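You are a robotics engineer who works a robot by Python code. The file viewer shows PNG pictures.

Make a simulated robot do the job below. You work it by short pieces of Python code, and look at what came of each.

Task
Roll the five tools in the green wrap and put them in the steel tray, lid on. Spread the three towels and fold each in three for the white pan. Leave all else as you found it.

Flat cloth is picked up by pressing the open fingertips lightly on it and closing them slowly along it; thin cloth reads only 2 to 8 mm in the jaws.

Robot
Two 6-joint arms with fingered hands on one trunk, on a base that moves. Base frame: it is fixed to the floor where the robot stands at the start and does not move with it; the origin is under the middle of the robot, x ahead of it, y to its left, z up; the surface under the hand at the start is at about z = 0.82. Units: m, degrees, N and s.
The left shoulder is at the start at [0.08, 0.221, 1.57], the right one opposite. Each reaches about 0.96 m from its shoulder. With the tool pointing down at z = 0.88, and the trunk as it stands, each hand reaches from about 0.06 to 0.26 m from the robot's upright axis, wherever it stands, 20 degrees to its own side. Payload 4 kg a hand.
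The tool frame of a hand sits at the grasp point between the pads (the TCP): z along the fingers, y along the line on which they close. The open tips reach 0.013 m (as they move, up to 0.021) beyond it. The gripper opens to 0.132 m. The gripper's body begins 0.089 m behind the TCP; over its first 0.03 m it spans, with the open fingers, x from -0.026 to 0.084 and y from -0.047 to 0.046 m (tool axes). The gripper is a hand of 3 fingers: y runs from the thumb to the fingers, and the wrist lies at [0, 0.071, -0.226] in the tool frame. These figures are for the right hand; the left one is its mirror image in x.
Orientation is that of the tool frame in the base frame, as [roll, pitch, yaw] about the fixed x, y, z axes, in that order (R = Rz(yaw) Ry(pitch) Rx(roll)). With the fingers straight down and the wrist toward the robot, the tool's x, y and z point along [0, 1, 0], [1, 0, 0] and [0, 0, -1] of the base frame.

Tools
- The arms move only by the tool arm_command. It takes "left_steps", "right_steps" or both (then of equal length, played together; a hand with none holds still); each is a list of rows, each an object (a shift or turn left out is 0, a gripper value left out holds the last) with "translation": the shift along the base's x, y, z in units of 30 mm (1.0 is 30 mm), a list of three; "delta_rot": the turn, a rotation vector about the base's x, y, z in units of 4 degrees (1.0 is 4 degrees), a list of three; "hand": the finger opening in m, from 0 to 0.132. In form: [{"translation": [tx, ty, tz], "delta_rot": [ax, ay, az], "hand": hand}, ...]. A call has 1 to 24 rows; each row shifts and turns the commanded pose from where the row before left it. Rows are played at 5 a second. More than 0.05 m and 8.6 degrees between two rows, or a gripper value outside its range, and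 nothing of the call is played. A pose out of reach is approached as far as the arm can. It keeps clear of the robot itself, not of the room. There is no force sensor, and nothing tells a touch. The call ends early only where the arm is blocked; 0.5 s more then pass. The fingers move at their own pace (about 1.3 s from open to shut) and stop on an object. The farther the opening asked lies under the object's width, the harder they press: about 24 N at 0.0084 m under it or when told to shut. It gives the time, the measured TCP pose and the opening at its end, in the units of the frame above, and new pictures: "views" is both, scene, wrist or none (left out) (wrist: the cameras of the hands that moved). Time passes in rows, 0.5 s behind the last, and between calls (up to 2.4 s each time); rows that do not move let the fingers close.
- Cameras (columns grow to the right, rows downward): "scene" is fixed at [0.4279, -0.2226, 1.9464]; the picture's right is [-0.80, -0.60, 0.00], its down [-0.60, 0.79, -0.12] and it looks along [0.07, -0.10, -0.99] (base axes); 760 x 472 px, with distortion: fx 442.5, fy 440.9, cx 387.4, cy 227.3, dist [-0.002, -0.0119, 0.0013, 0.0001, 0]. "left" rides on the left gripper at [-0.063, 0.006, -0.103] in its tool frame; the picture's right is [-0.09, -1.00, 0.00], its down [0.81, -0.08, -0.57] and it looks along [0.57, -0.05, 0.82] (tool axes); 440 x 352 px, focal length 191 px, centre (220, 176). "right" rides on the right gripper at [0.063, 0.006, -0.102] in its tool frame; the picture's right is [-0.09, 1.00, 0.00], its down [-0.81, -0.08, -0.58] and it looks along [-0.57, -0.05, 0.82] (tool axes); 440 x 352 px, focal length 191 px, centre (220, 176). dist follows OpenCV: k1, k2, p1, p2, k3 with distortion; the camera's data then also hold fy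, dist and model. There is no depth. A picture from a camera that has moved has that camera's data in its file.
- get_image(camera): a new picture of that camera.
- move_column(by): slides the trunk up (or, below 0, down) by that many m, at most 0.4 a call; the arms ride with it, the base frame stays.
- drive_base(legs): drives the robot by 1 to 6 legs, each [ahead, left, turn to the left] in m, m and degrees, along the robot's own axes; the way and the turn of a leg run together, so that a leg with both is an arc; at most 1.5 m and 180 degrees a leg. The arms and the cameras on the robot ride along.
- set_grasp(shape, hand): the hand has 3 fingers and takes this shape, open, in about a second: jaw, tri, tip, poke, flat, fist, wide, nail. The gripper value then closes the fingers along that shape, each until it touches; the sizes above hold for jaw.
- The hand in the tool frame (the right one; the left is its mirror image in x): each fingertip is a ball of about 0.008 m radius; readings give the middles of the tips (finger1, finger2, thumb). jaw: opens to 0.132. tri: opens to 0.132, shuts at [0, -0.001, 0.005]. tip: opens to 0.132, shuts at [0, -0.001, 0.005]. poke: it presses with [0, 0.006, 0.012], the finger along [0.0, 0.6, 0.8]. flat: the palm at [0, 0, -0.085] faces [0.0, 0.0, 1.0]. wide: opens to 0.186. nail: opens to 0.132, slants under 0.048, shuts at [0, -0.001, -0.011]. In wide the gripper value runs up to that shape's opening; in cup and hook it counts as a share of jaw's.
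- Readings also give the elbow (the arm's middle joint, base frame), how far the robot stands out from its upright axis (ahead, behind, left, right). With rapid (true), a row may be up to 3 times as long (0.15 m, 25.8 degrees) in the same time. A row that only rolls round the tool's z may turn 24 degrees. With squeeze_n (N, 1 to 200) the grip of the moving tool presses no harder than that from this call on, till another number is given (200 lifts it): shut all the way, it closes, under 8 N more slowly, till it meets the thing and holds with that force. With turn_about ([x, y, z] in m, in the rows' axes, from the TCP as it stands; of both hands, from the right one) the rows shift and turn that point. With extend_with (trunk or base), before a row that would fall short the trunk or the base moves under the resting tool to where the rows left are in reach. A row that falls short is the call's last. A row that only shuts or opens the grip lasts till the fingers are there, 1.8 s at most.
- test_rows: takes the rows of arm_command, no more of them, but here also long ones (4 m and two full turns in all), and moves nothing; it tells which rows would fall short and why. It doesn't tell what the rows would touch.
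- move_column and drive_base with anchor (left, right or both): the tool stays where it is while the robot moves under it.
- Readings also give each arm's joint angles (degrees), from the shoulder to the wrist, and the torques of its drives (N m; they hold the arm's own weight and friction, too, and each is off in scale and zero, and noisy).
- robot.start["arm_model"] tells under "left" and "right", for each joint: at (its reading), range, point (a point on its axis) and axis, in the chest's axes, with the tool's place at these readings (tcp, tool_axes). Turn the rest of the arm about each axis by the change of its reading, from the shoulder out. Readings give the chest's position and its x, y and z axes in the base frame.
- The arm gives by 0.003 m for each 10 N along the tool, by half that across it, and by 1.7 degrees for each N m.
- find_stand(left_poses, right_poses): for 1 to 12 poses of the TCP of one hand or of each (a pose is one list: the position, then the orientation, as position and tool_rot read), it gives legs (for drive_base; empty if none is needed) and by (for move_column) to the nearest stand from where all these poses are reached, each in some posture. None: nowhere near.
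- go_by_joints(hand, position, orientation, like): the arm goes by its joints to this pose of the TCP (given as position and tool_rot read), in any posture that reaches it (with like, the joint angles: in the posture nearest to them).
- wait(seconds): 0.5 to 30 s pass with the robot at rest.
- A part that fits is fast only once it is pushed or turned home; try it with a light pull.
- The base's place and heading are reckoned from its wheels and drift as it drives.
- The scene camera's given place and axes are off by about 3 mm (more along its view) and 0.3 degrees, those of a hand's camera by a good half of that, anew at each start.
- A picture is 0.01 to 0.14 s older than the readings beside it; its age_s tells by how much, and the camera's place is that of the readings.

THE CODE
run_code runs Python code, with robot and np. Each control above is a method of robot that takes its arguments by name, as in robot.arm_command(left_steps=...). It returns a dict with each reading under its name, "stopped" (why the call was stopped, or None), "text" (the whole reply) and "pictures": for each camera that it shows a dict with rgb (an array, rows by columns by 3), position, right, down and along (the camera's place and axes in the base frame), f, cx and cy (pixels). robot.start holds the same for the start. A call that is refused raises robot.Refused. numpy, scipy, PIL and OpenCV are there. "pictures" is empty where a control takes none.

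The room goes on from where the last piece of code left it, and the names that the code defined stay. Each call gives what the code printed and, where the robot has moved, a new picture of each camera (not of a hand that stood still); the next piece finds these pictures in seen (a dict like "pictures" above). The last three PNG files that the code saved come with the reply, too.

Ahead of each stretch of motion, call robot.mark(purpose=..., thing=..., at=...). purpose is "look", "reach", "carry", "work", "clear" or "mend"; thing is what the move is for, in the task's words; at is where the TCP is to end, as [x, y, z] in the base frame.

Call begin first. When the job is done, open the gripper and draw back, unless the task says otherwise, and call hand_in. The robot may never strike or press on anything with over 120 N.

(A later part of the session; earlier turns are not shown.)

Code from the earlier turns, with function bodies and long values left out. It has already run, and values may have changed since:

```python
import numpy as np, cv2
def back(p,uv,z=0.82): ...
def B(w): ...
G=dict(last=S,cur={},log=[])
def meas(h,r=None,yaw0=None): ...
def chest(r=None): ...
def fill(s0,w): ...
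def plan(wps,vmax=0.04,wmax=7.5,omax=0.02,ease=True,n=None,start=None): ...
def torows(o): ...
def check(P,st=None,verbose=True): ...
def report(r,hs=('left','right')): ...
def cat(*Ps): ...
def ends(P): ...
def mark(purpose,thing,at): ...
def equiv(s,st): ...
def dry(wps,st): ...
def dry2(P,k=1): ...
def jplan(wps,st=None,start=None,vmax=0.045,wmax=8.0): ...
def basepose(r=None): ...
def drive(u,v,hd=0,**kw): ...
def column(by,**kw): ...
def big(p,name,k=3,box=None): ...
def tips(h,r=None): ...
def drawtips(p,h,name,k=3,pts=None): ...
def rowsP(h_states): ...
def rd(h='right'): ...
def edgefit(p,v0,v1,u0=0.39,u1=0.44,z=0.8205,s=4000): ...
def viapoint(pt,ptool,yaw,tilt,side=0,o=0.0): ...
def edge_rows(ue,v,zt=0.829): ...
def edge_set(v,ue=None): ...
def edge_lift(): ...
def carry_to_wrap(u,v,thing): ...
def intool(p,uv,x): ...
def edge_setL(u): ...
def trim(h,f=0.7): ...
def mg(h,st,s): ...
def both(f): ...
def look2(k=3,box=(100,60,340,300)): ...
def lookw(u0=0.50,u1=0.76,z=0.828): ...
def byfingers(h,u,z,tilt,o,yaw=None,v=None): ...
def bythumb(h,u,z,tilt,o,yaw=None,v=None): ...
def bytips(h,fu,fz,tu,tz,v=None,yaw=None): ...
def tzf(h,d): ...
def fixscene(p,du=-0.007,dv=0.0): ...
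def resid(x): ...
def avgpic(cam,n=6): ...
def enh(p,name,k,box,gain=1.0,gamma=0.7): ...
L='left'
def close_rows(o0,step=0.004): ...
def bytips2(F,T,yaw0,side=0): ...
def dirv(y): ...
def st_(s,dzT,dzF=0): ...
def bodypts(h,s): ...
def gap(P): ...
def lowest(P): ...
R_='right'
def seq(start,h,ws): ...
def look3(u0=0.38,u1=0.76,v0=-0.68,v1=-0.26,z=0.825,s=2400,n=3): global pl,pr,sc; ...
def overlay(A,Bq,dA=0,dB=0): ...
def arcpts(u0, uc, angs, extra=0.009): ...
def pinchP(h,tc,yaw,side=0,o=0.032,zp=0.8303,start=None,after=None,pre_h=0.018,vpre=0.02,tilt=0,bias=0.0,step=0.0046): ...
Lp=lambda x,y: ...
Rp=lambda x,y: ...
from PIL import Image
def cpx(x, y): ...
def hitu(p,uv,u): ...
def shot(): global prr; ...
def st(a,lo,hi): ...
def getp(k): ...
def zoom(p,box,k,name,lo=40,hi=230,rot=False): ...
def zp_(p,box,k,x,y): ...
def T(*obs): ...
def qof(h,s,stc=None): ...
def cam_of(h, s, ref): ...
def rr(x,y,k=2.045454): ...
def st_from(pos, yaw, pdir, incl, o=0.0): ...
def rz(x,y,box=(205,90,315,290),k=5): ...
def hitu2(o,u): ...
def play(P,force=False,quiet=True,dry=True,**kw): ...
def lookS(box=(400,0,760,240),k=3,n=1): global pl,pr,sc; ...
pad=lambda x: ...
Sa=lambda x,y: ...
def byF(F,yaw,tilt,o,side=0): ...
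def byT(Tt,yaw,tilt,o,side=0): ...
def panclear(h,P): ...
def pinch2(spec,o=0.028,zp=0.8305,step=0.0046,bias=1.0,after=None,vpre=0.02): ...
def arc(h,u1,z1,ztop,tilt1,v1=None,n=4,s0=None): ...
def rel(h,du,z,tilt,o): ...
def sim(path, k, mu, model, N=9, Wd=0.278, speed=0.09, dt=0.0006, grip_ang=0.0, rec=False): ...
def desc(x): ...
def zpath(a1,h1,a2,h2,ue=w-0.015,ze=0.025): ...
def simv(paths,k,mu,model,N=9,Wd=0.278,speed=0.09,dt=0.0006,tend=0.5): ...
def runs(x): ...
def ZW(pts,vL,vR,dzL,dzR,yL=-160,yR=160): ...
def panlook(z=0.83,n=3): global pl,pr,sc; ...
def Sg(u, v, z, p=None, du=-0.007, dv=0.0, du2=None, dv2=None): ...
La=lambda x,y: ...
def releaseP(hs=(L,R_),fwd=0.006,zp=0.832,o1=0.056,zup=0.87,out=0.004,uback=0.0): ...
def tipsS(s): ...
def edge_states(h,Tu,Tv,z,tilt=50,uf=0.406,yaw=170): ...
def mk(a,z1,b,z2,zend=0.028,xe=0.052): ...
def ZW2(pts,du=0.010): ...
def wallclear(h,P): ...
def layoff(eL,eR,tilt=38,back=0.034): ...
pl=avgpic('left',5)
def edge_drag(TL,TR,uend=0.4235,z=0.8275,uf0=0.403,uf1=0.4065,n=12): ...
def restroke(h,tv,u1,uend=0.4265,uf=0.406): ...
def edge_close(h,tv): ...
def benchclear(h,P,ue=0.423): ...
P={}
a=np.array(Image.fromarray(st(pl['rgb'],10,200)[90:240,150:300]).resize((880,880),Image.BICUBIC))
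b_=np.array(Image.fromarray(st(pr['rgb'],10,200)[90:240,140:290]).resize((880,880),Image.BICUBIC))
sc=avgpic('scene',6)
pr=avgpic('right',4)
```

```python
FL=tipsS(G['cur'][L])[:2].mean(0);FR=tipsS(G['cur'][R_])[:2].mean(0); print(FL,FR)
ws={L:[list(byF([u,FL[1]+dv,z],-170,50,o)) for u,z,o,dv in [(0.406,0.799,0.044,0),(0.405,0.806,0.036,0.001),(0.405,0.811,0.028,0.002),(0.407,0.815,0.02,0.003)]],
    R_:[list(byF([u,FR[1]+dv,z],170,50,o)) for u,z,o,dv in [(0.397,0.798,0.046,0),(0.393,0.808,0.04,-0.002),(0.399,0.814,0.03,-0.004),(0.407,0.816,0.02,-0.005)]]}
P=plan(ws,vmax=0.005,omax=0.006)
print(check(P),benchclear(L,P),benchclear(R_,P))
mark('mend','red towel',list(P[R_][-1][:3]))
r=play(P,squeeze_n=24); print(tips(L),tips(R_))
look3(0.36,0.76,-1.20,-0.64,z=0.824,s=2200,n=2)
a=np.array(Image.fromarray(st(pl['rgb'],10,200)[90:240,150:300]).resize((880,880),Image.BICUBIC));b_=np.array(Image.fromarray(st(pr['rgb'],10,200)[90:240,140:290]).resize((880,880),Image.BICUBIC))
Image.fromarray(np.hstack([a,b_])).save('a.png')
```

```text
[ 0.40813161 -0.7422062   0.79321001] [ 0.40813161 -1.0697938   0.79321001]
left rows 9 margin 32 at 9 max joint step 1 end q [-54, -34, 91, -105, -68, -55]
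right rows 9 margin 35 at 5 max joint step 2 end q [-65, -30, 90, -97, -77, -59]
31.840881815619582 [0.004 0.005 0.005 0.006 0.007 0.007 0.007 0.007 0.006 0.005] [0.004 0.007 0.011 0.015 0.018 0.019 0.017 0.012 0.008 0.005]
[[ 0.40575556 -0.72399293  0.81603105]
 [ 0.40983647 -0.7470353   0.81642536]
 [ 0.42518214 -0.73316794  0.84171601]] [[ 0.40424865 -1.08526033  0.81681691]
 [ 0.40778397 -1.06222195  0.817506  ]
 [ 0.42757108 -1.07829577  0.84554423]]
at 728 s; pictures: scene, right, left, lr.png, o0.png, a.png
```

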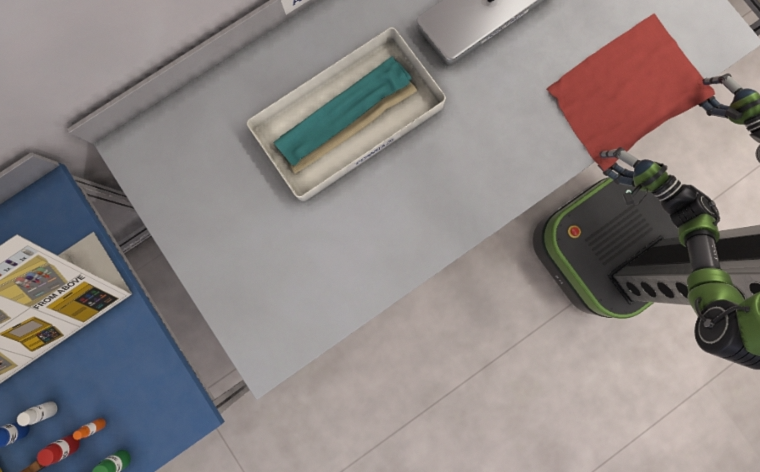

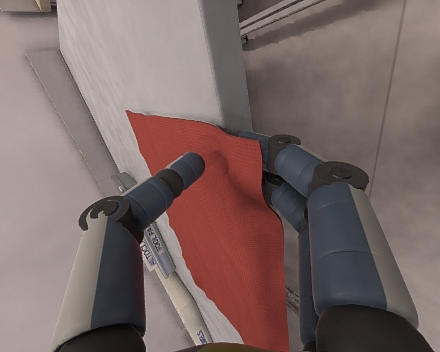

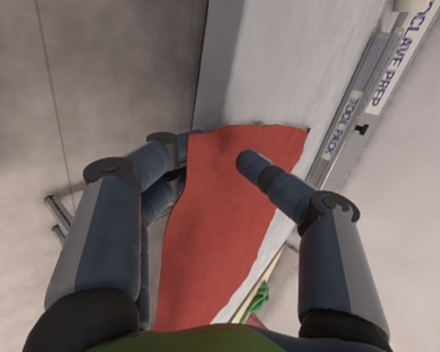

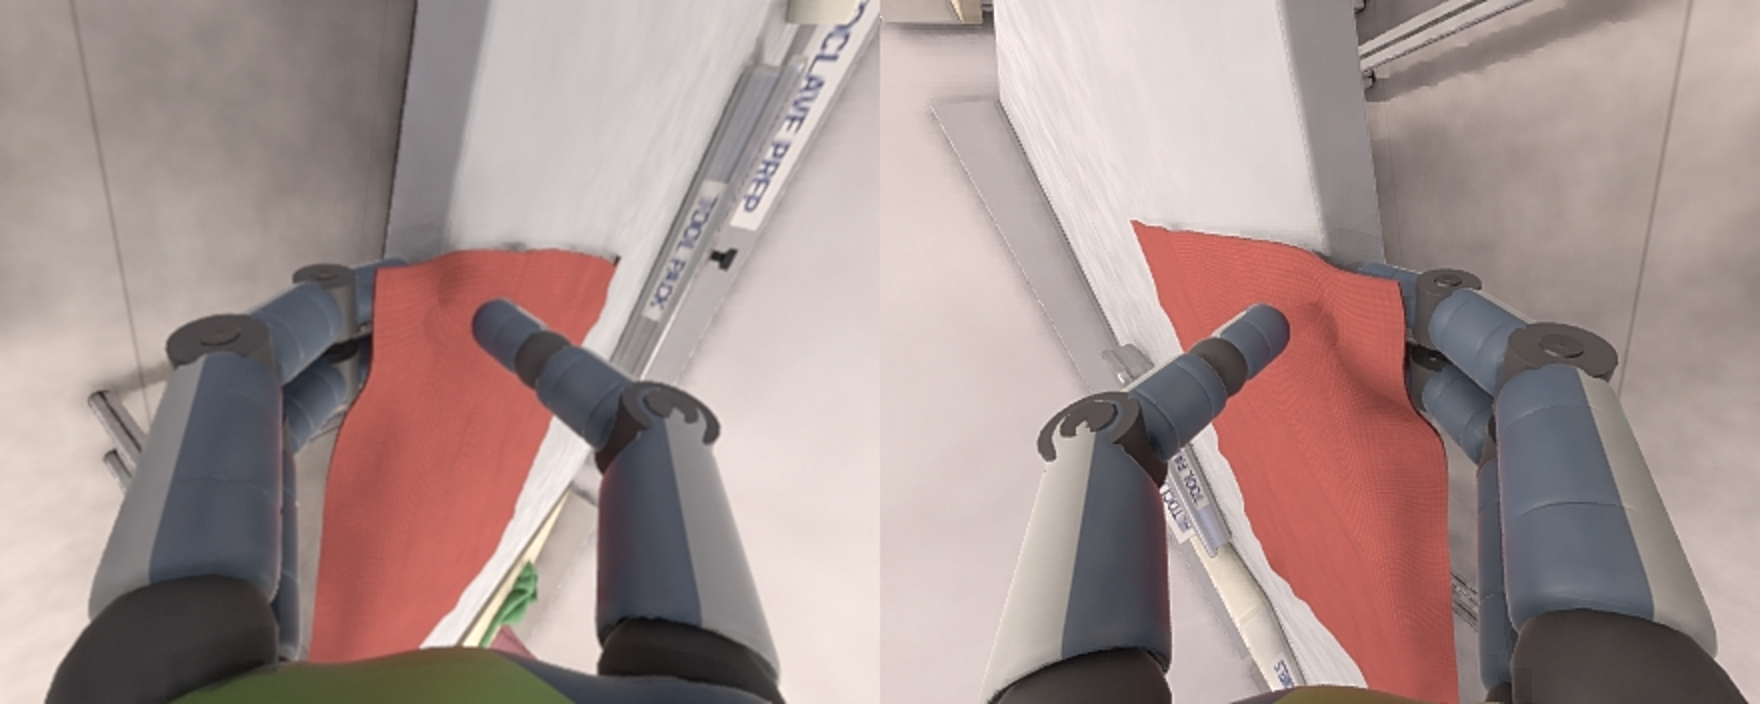

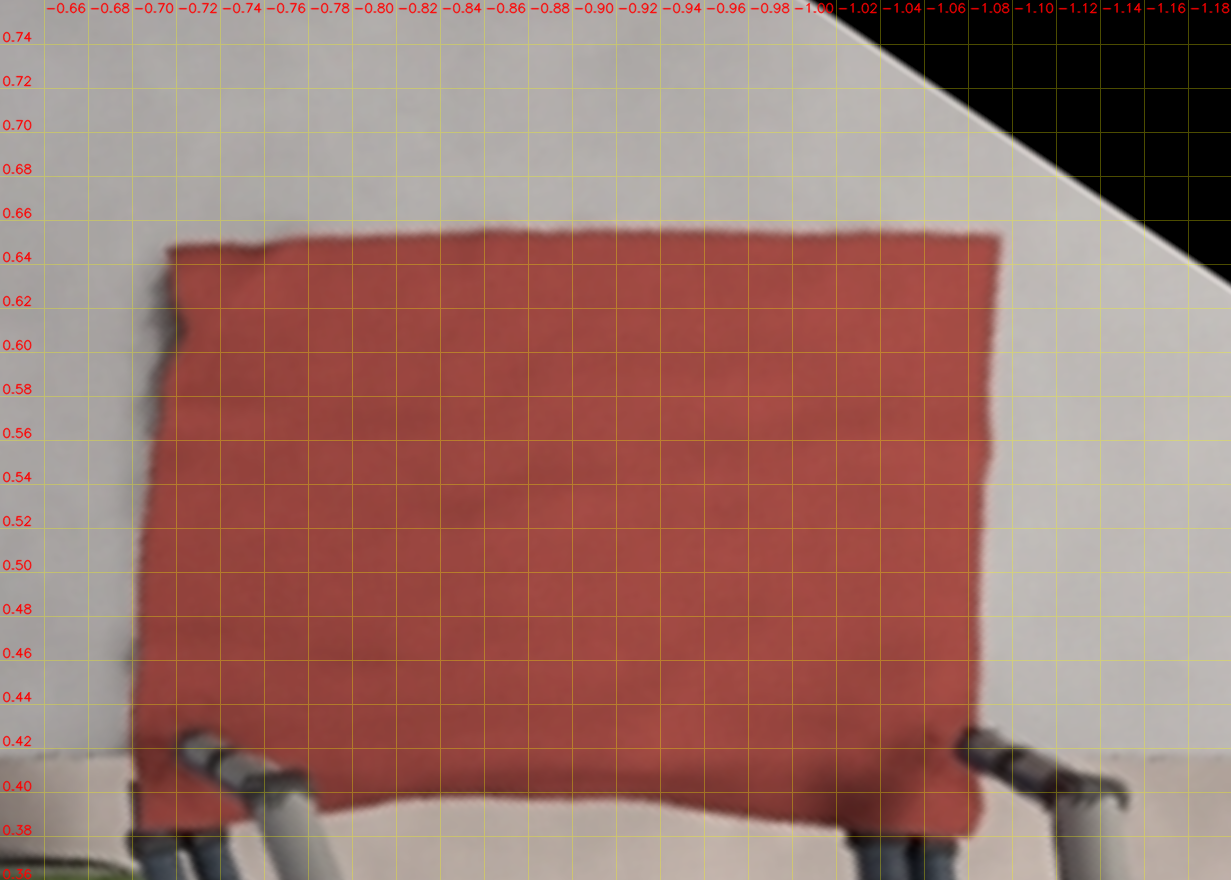

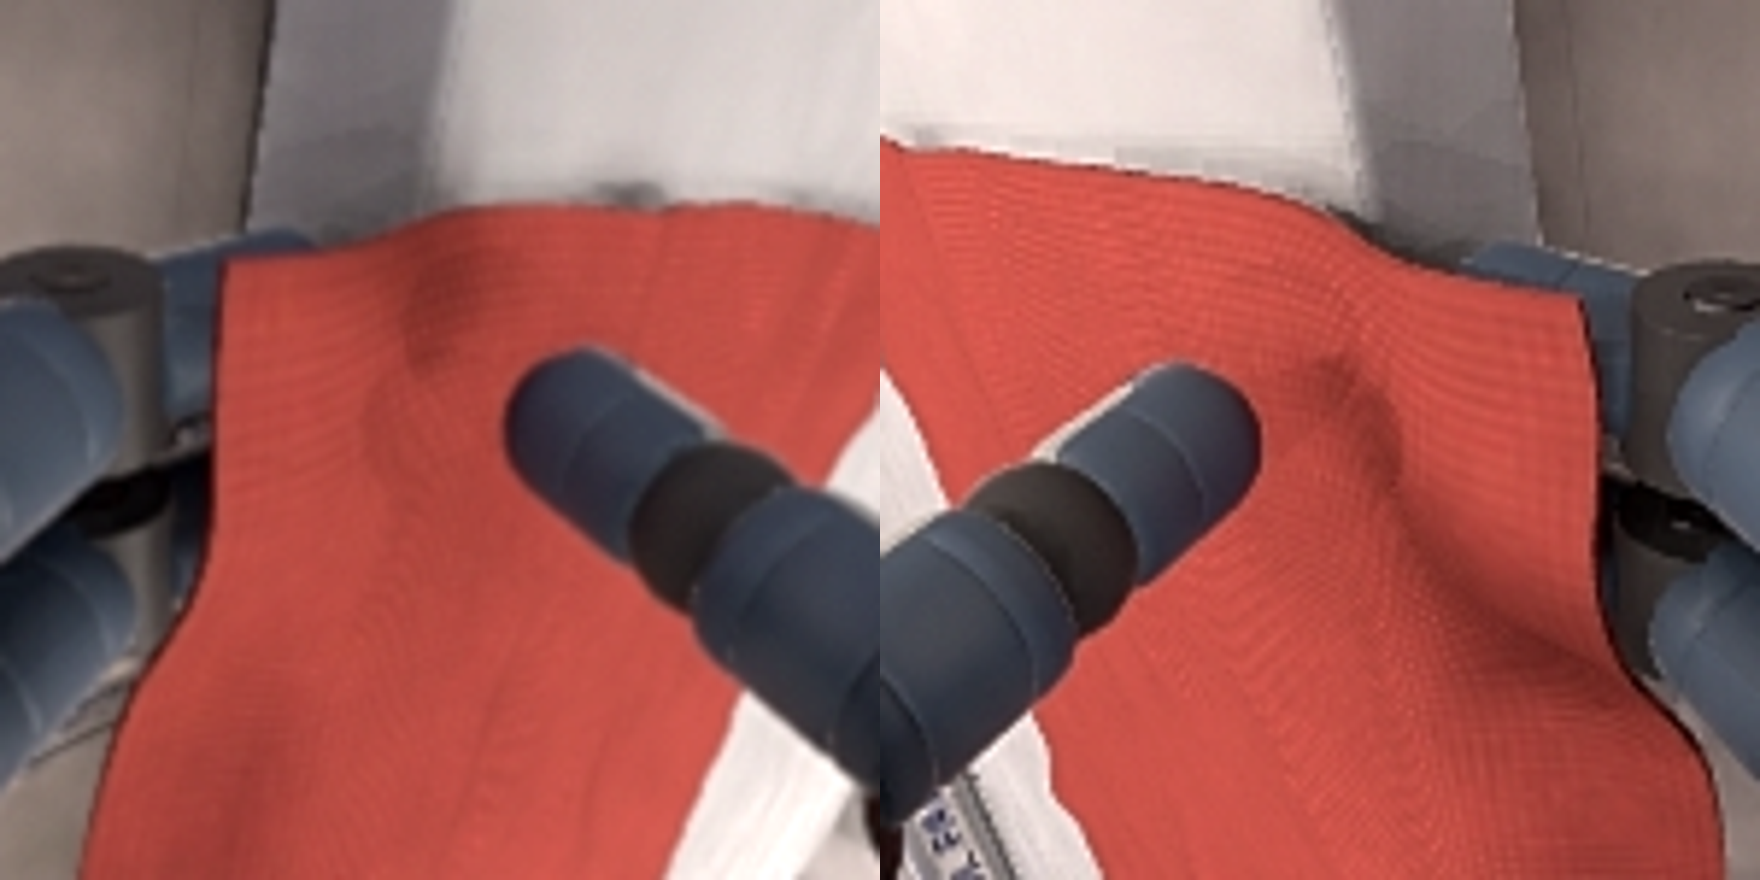

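```python
Pc={}
for h in (L,R_):
    s=G['cur'][h];F=tipsS(s)[:2].mean(0)
    S=[s]+[byF(F+[du_,0,dz_],s[3],50,o) for du_,dz_,o in [(0.001,0.001,0.014),(0.002,0.002,0.008),(0.003,0.004,0.002),(0.003,0.005,0.0)]]
    Pc[h]=np.array(S+[S[-1]])
e=ends(Pc); print(e)
P2=plan({h:[dict(z=e[h][2]+0.02),dict(u=0.428,z=0.90,tilt=45)] for h in (L,R_)},vmax=[0.008,0.016],start=e)
P=cat(Pc,P2); print(check(P))
mark('carry','red towel',[0.63,-1.098,1.17])
r=play(P,squeeze_n=24)
print(meas(L),meas(R_)); print(r['left_fingertips'],r['right_fingertips'])
lookS(box=(520,0,760,190),k=5,n=1)
```

```text
{'left': array([   0.41160866,   -0.73892255,    0.82972532, -170.        ,   50.        ,    0.        ,    0.        ]), 'right': array([  0.41160866,  -1.07507745,   0.83072532, 170.        ,  50.        ,   0.        ,   0.        ])}
left rows 12 margin 27 at 12 max joint step 6 end q [-44, -39, 110, -98, -54, -70]
right rows 12 margin 30 at 12 max joint step 5 end q [-56, -36, 109, -92, -66, -74]
26.663655664855526
[   0.42693099   -0.7370566     0.8998     -170.30969882   45.09991243   -0.14166869    0.        ] [  0.42754845  -1.07431921   0.9009     169.58925078  45.19964849  -0.28383404   0.        ]
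[[-0.0121, 0.0034, 0.0045], [0.0119, 0.0049, 0.006], [0.0, -0.0054, 0.0042]] [[0.0122, 0.0017, 0.0049], [-0.0121, 0.005, 0.0073], [0.0003, -0.0064, 0.0053]]
at 733 s; pictures: scene, right, left, lr.png, a.png
```

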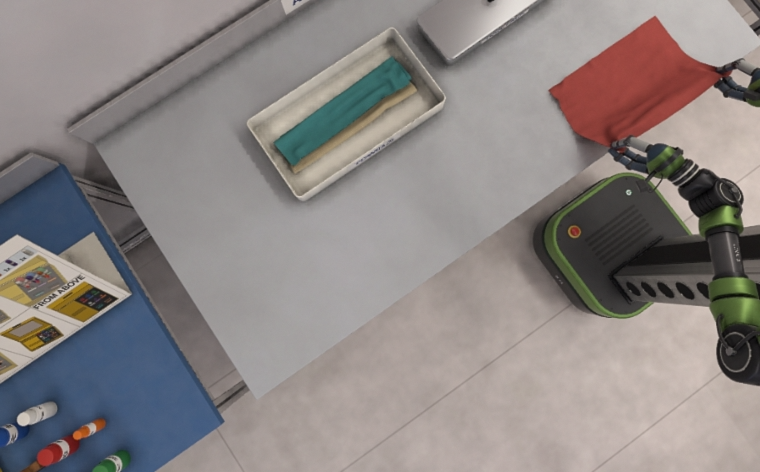

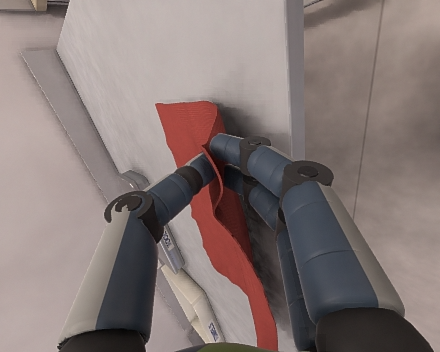

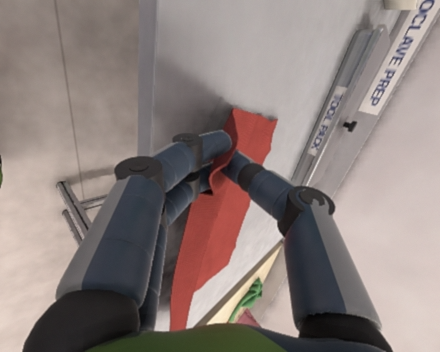

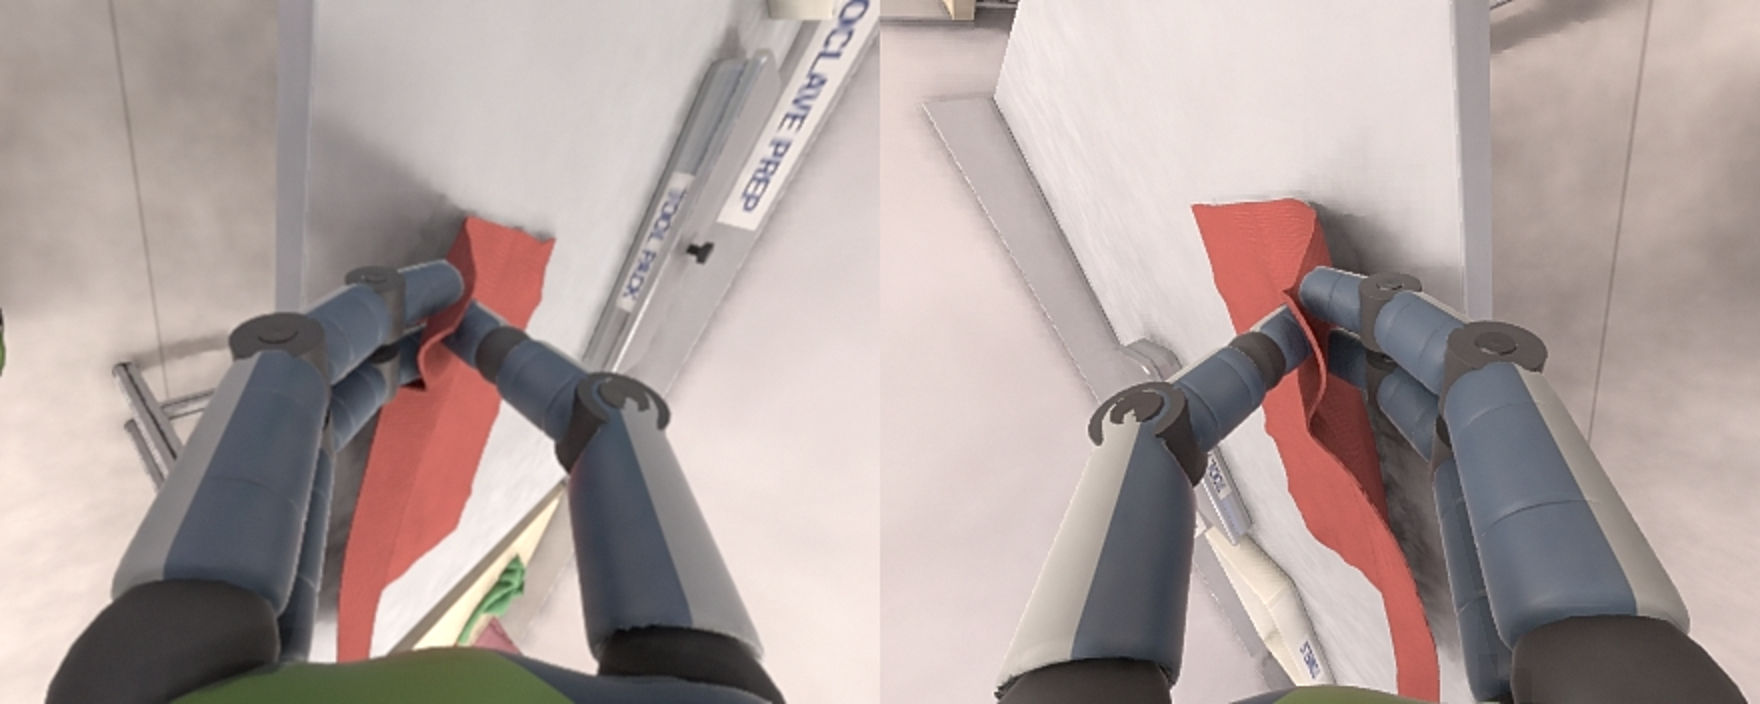

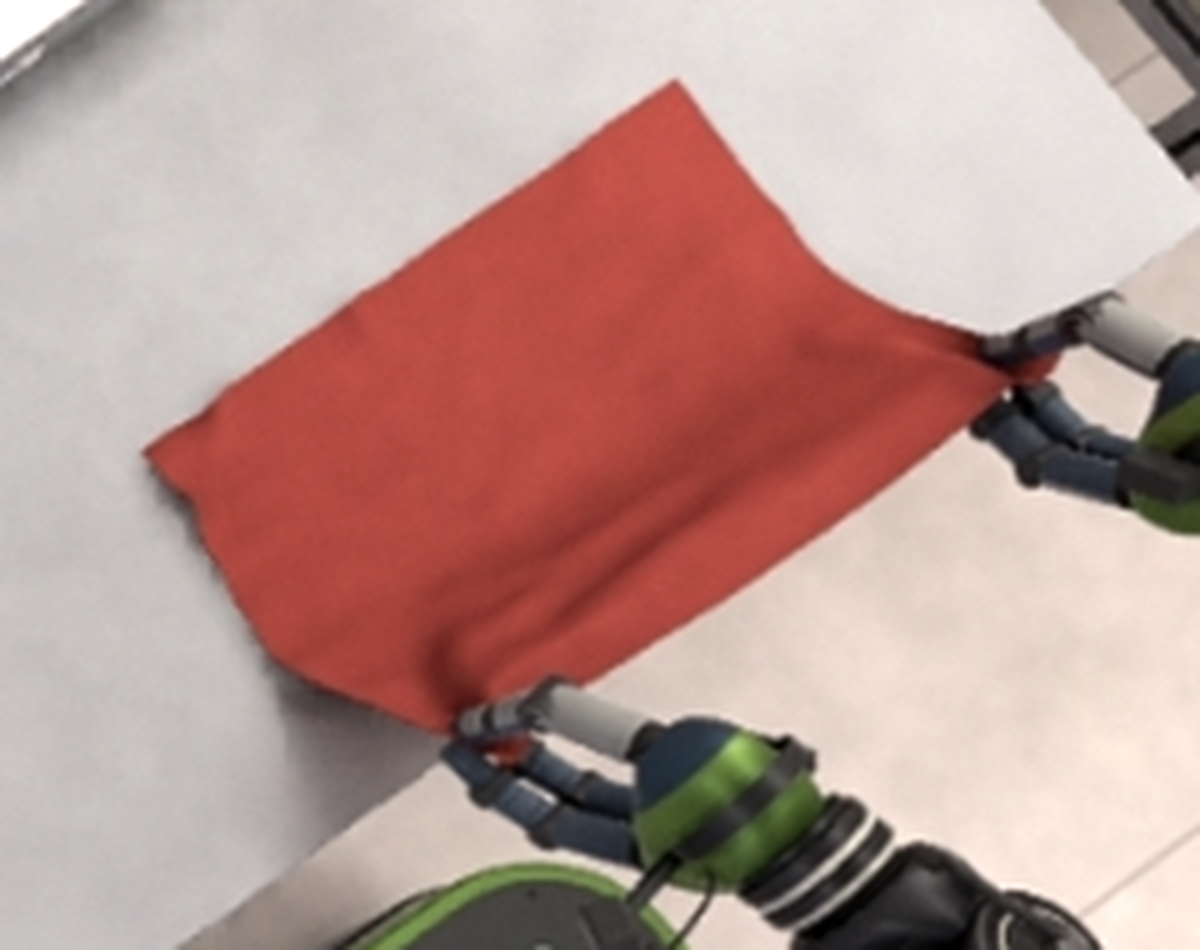

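```python
pts=[(0.46,0.985,38,168,0.0),(0.54,1.06,30,165,-0.005),(0.60,1.11,25,162,-0.012),(0.63,1.175,22,160,-0.02)]
P=plan({L:[[u,-0.737+dv,z,-y,t,0,0] for u,z,t,y,dv in pts],R_:[[u,-1.077+dv,z,y,t,0,0] for u,z,t,y,dv in pts]},vmax=0.028)
print(check(P),len(P[L]))
mark('carry','red towel',list(P[R_][-1][:3]))
r=play(P,squeeze_n=24)
print(meas(L),meas(R_)); print(r['left_fingertips'],r['right_fingertips'])
lookS(box=(520,0,760,190),k=5,n=1)
```

```text
left rows 14 margin 12 at 8 max joint step 12 end q [-17, 12, 130, -32, -86, -158]
right rows 14 margin 13 at 8 max joint step 10 end q [-16, 12, 130, -32, -86, -158]
12.364713959129574 15
[   0.63059796   -0.75591853    1.1755     -160.04954901   21.89996492   -0.10777762    0.        ] [  0.62785778  -1.09449499   1.1757     160.01246733  22.09968108   0.32378875   0.        ]
[[-0.0121, 0.0034, 0.0045], [0.0119, 0.0049, 0.006], [0.0, -0.0054, 0.0042]] [[0.0122, 0.0017, 0.0049], [-0.0121, 0.005, 0.0073], [0.0003, -0.0064, 0.0053]]
at 738 s; pictures: scene, right, left, lr.png, a.png
```

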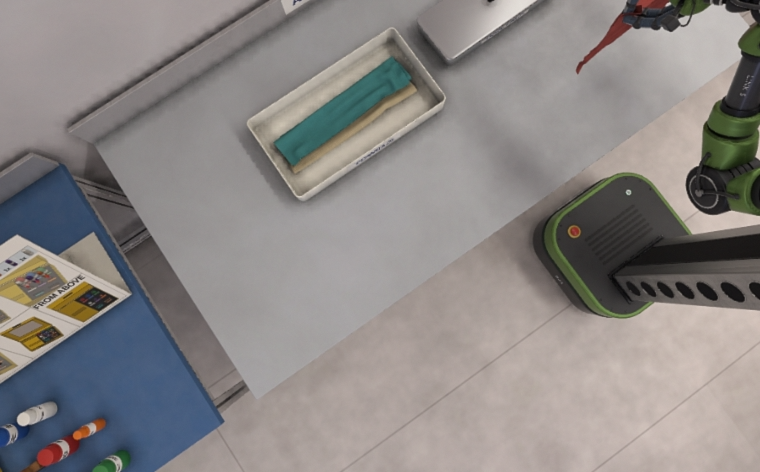

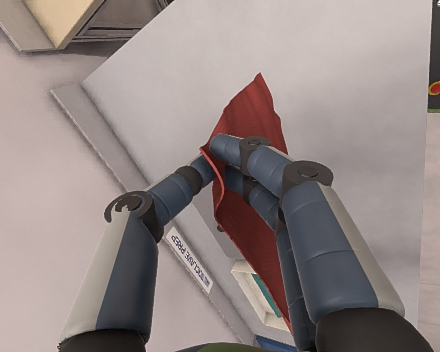

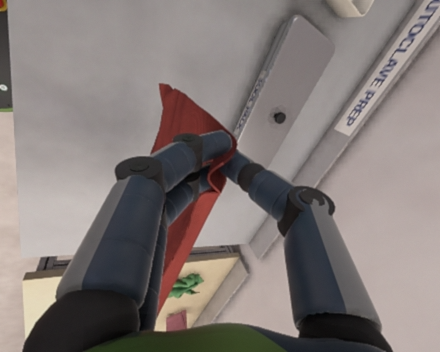

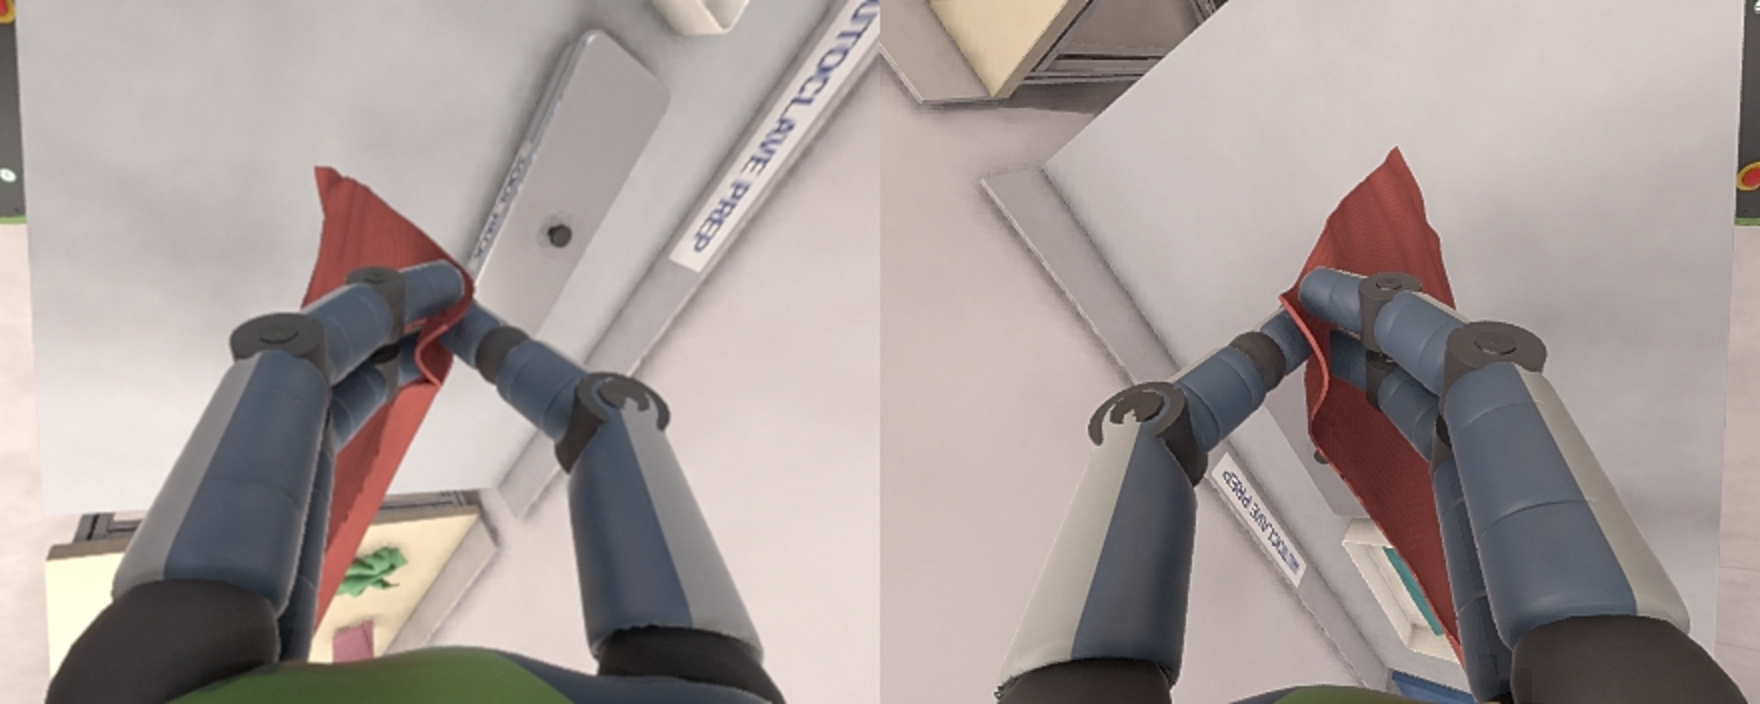

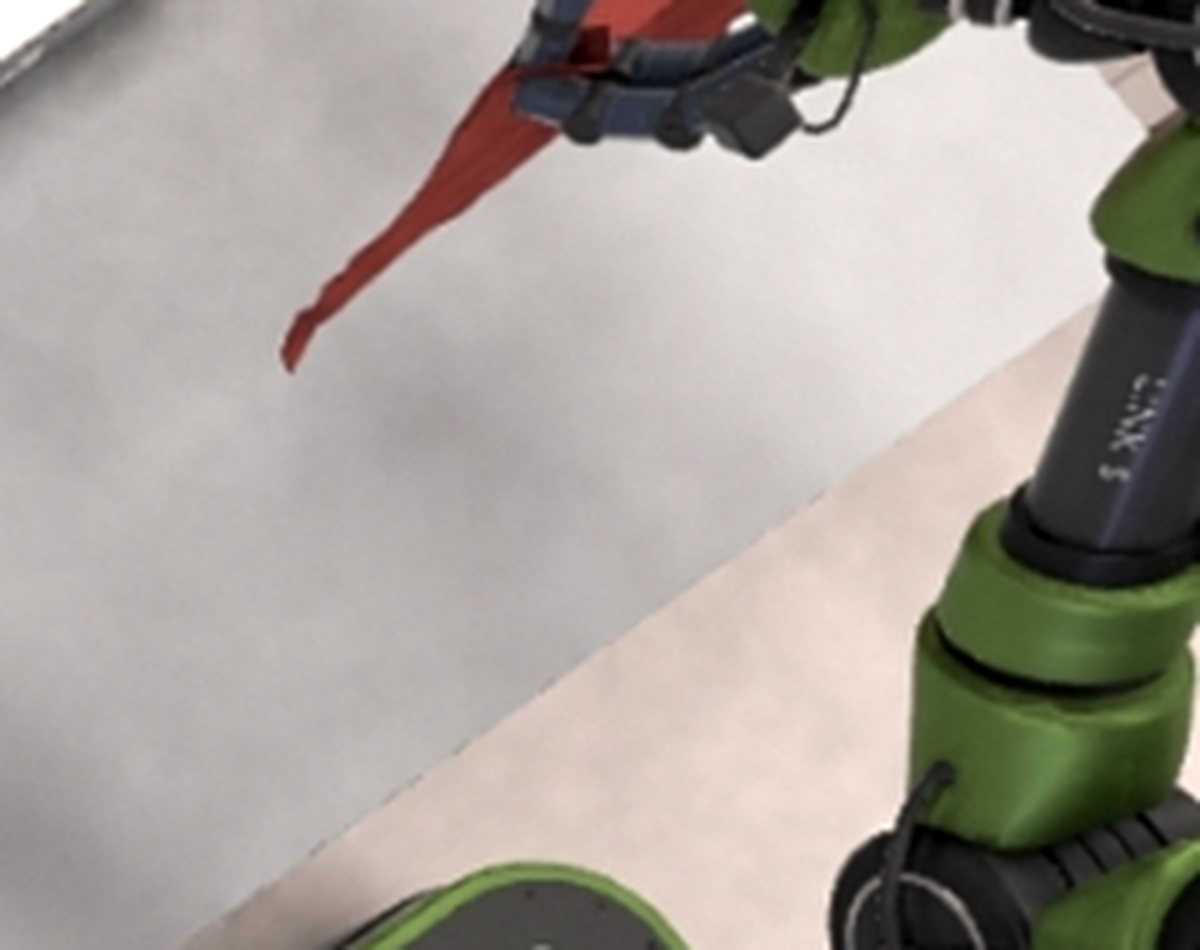

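```python
print(T(Lp(315,166),zp_(fixscene(sc,-0.002,-0.016),(520,0,760,190),5,291,373)))
mark('carry','red towel',[0.765,-0.408,1.175])
r=drive(0.205,-0.24,0)
print(meas(L),meas(R_))
panlook(z=0.846,n=1)
```

```text
(array([ 0.6206, -0.7544,  0.936 ]), array([0.0006, 0.0006]))
base [ 0.208 -0.227 -0.109] stopped None t 743.0
[   0.76801421   -0.06288416    1.1753     -160.44954901   21.89996492   -0.10777762    0.        ] [  0.7625841   -0.4019235    1.175      159.5112492   21.89968427   0.32333244   0.        ]
at 744 s; pictures: scene, right, left, lr.png, a.png, a2.png
```

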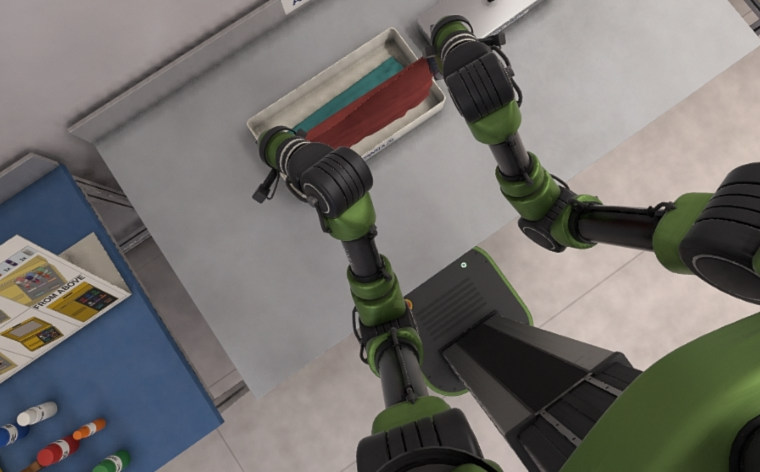

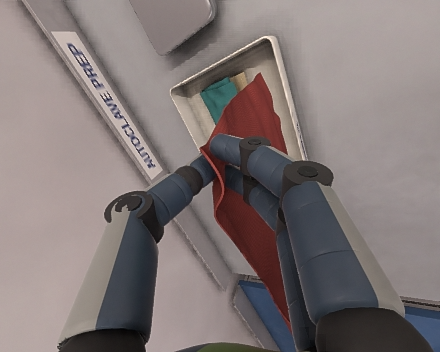

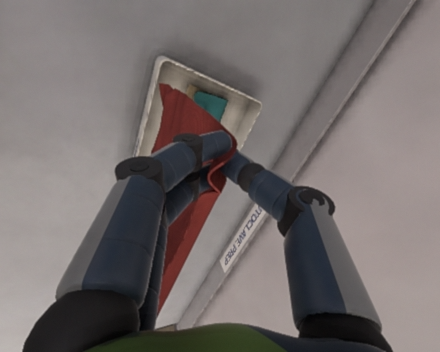

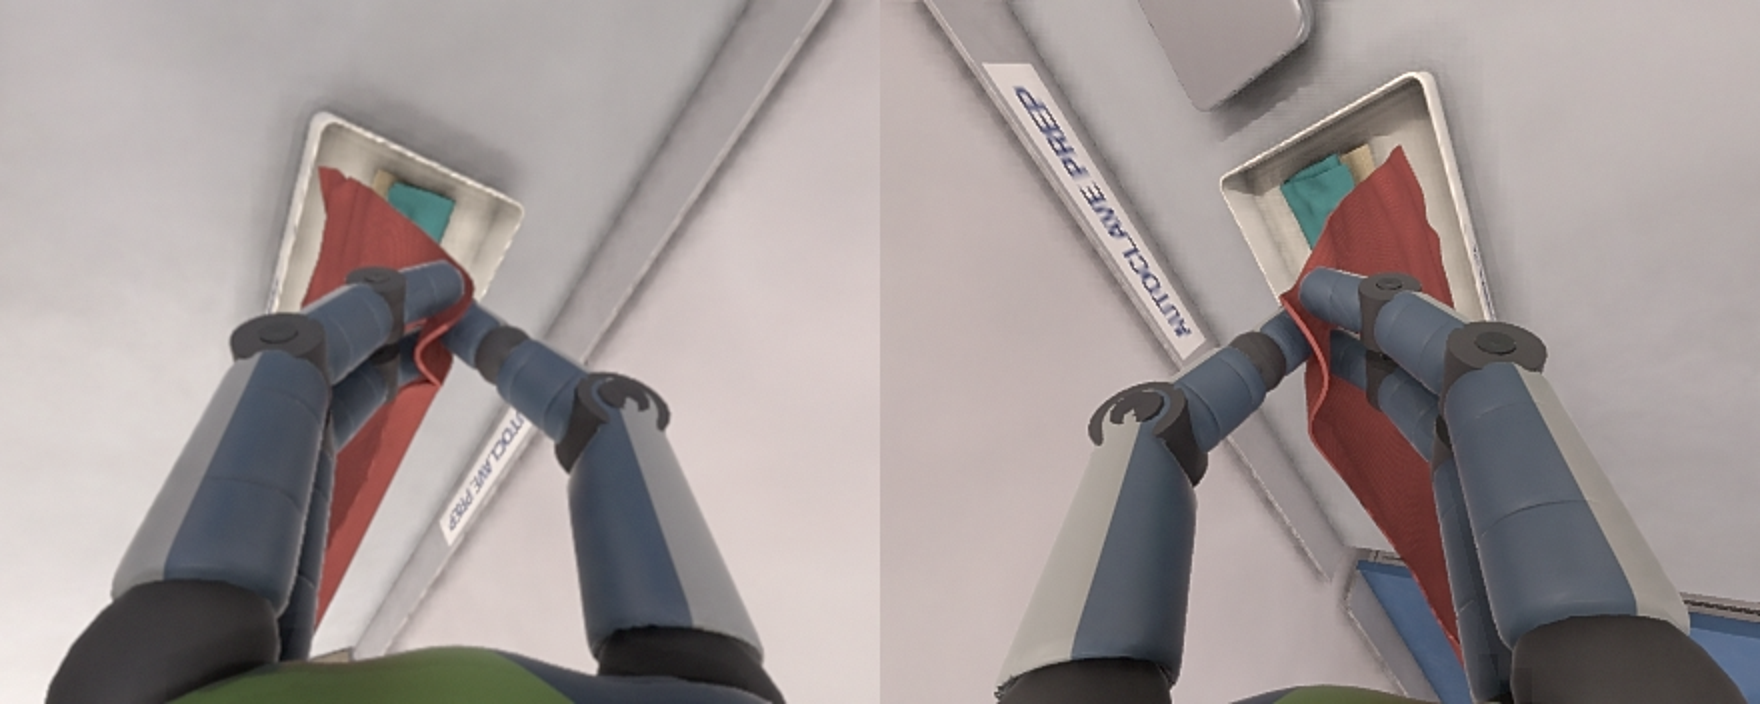

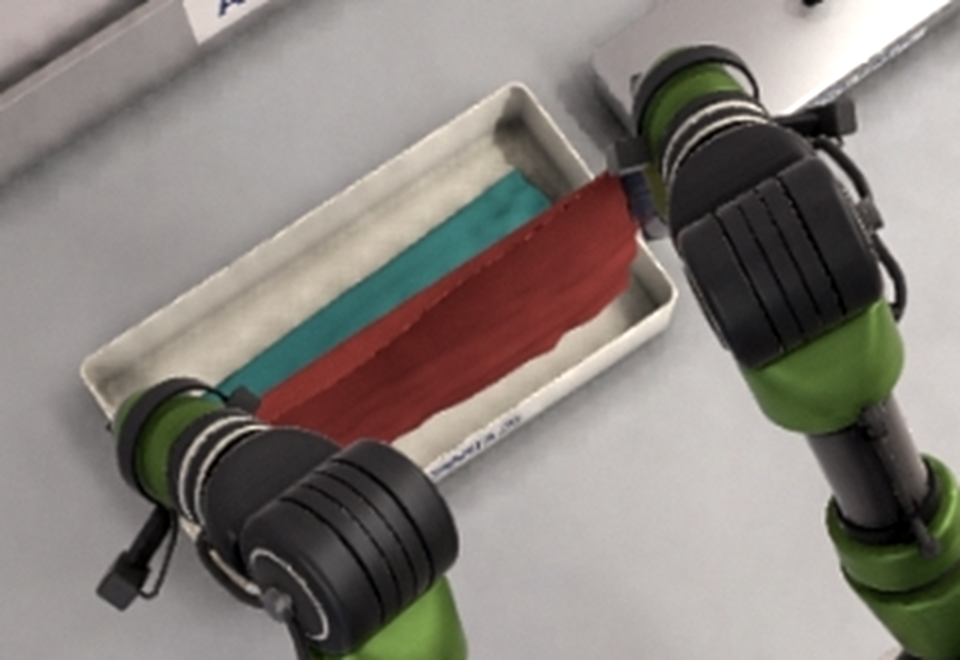

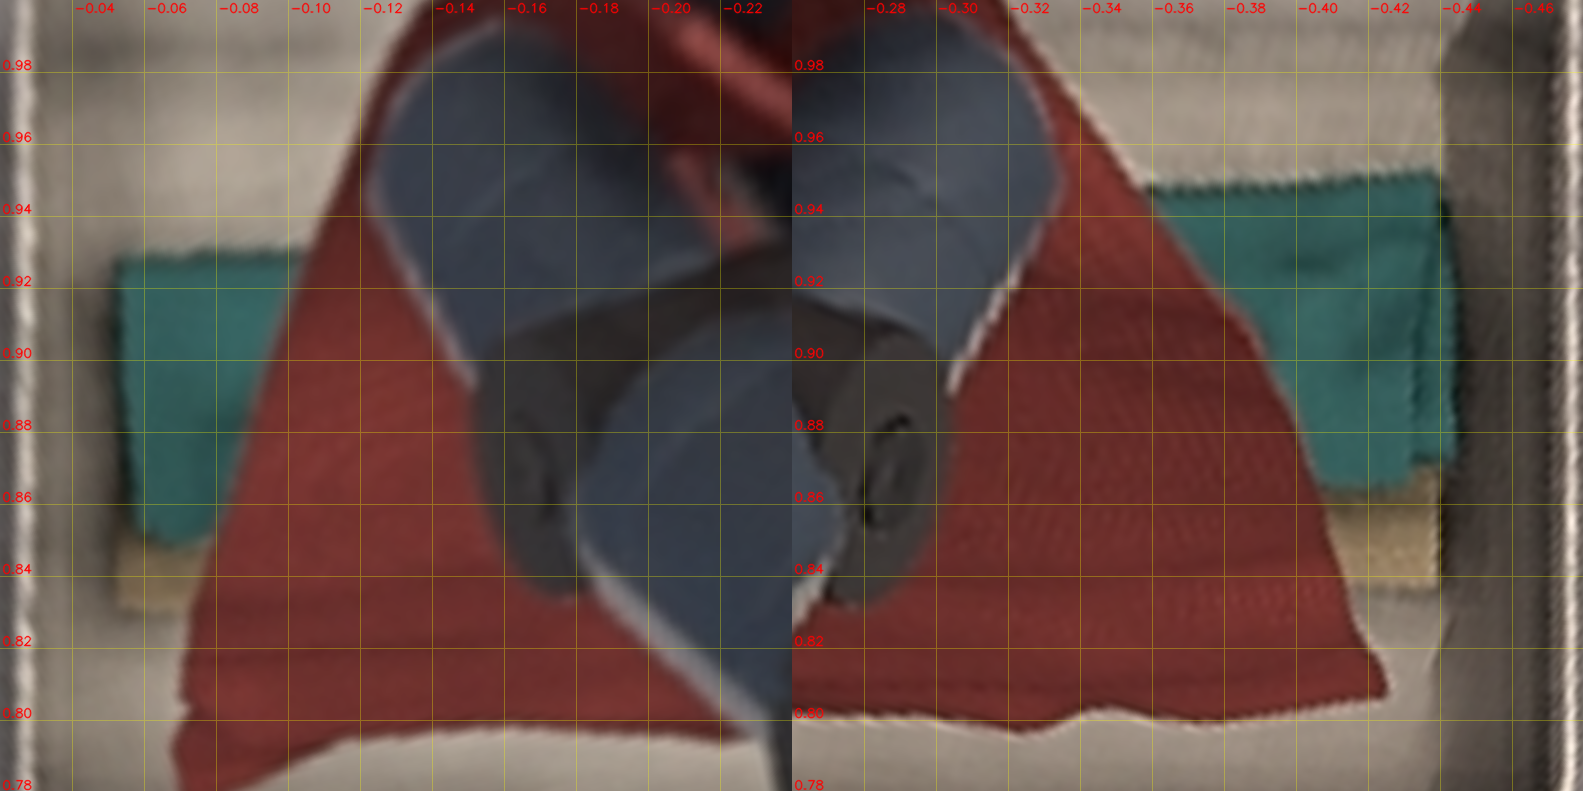

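```python
zf=0.847; vL,vR=-0.068,-0.408; dzL,dzR=0.0,-0.001; U0=0.916
pts=[(0.865,0.31,24),(U0+0.021,0.275,26),(U0+0.018,0.256,26),(U0-0.010,0.244,26),(U0-0.051,0.204,25),(U0-0.085,0.173,24),(U0-0.096,0.165,23)]
ws=ZW(pts,vL,vR,dzL,dzR)
P=plan(ws,vmax=[0.025,0.02,0.008,0.012,0.014,0.014,0.008])
print(check(P),len(P[L]))
mark('work','red towel',list(P[R_][-1][:3]))
r=play(P,squeeze_n=24)
print(meas(L),meas(R_))
panlook(z=0.849,n=1)
```

```text
left rows 24 margin 14 at 0 max joint step 5 end q [-16, 5, 106, -37, -60, -141]
right rows 24 margin 14 at 0 max joint step 5 end q [-14, 5, 107, -35, -58, -143]
13.782010641411034 25
[   0.81985892   -0.06689998    1.0105     -159.86690185   22.99996296    0.10863602    0.        ] [  0.8201195   -0.40627982   1.0121     160.14758393  23.29996242  -0.1088795    0.        ]
at 753 s; pictures: scene, right, left, lr.png, a.png, a2.png
```

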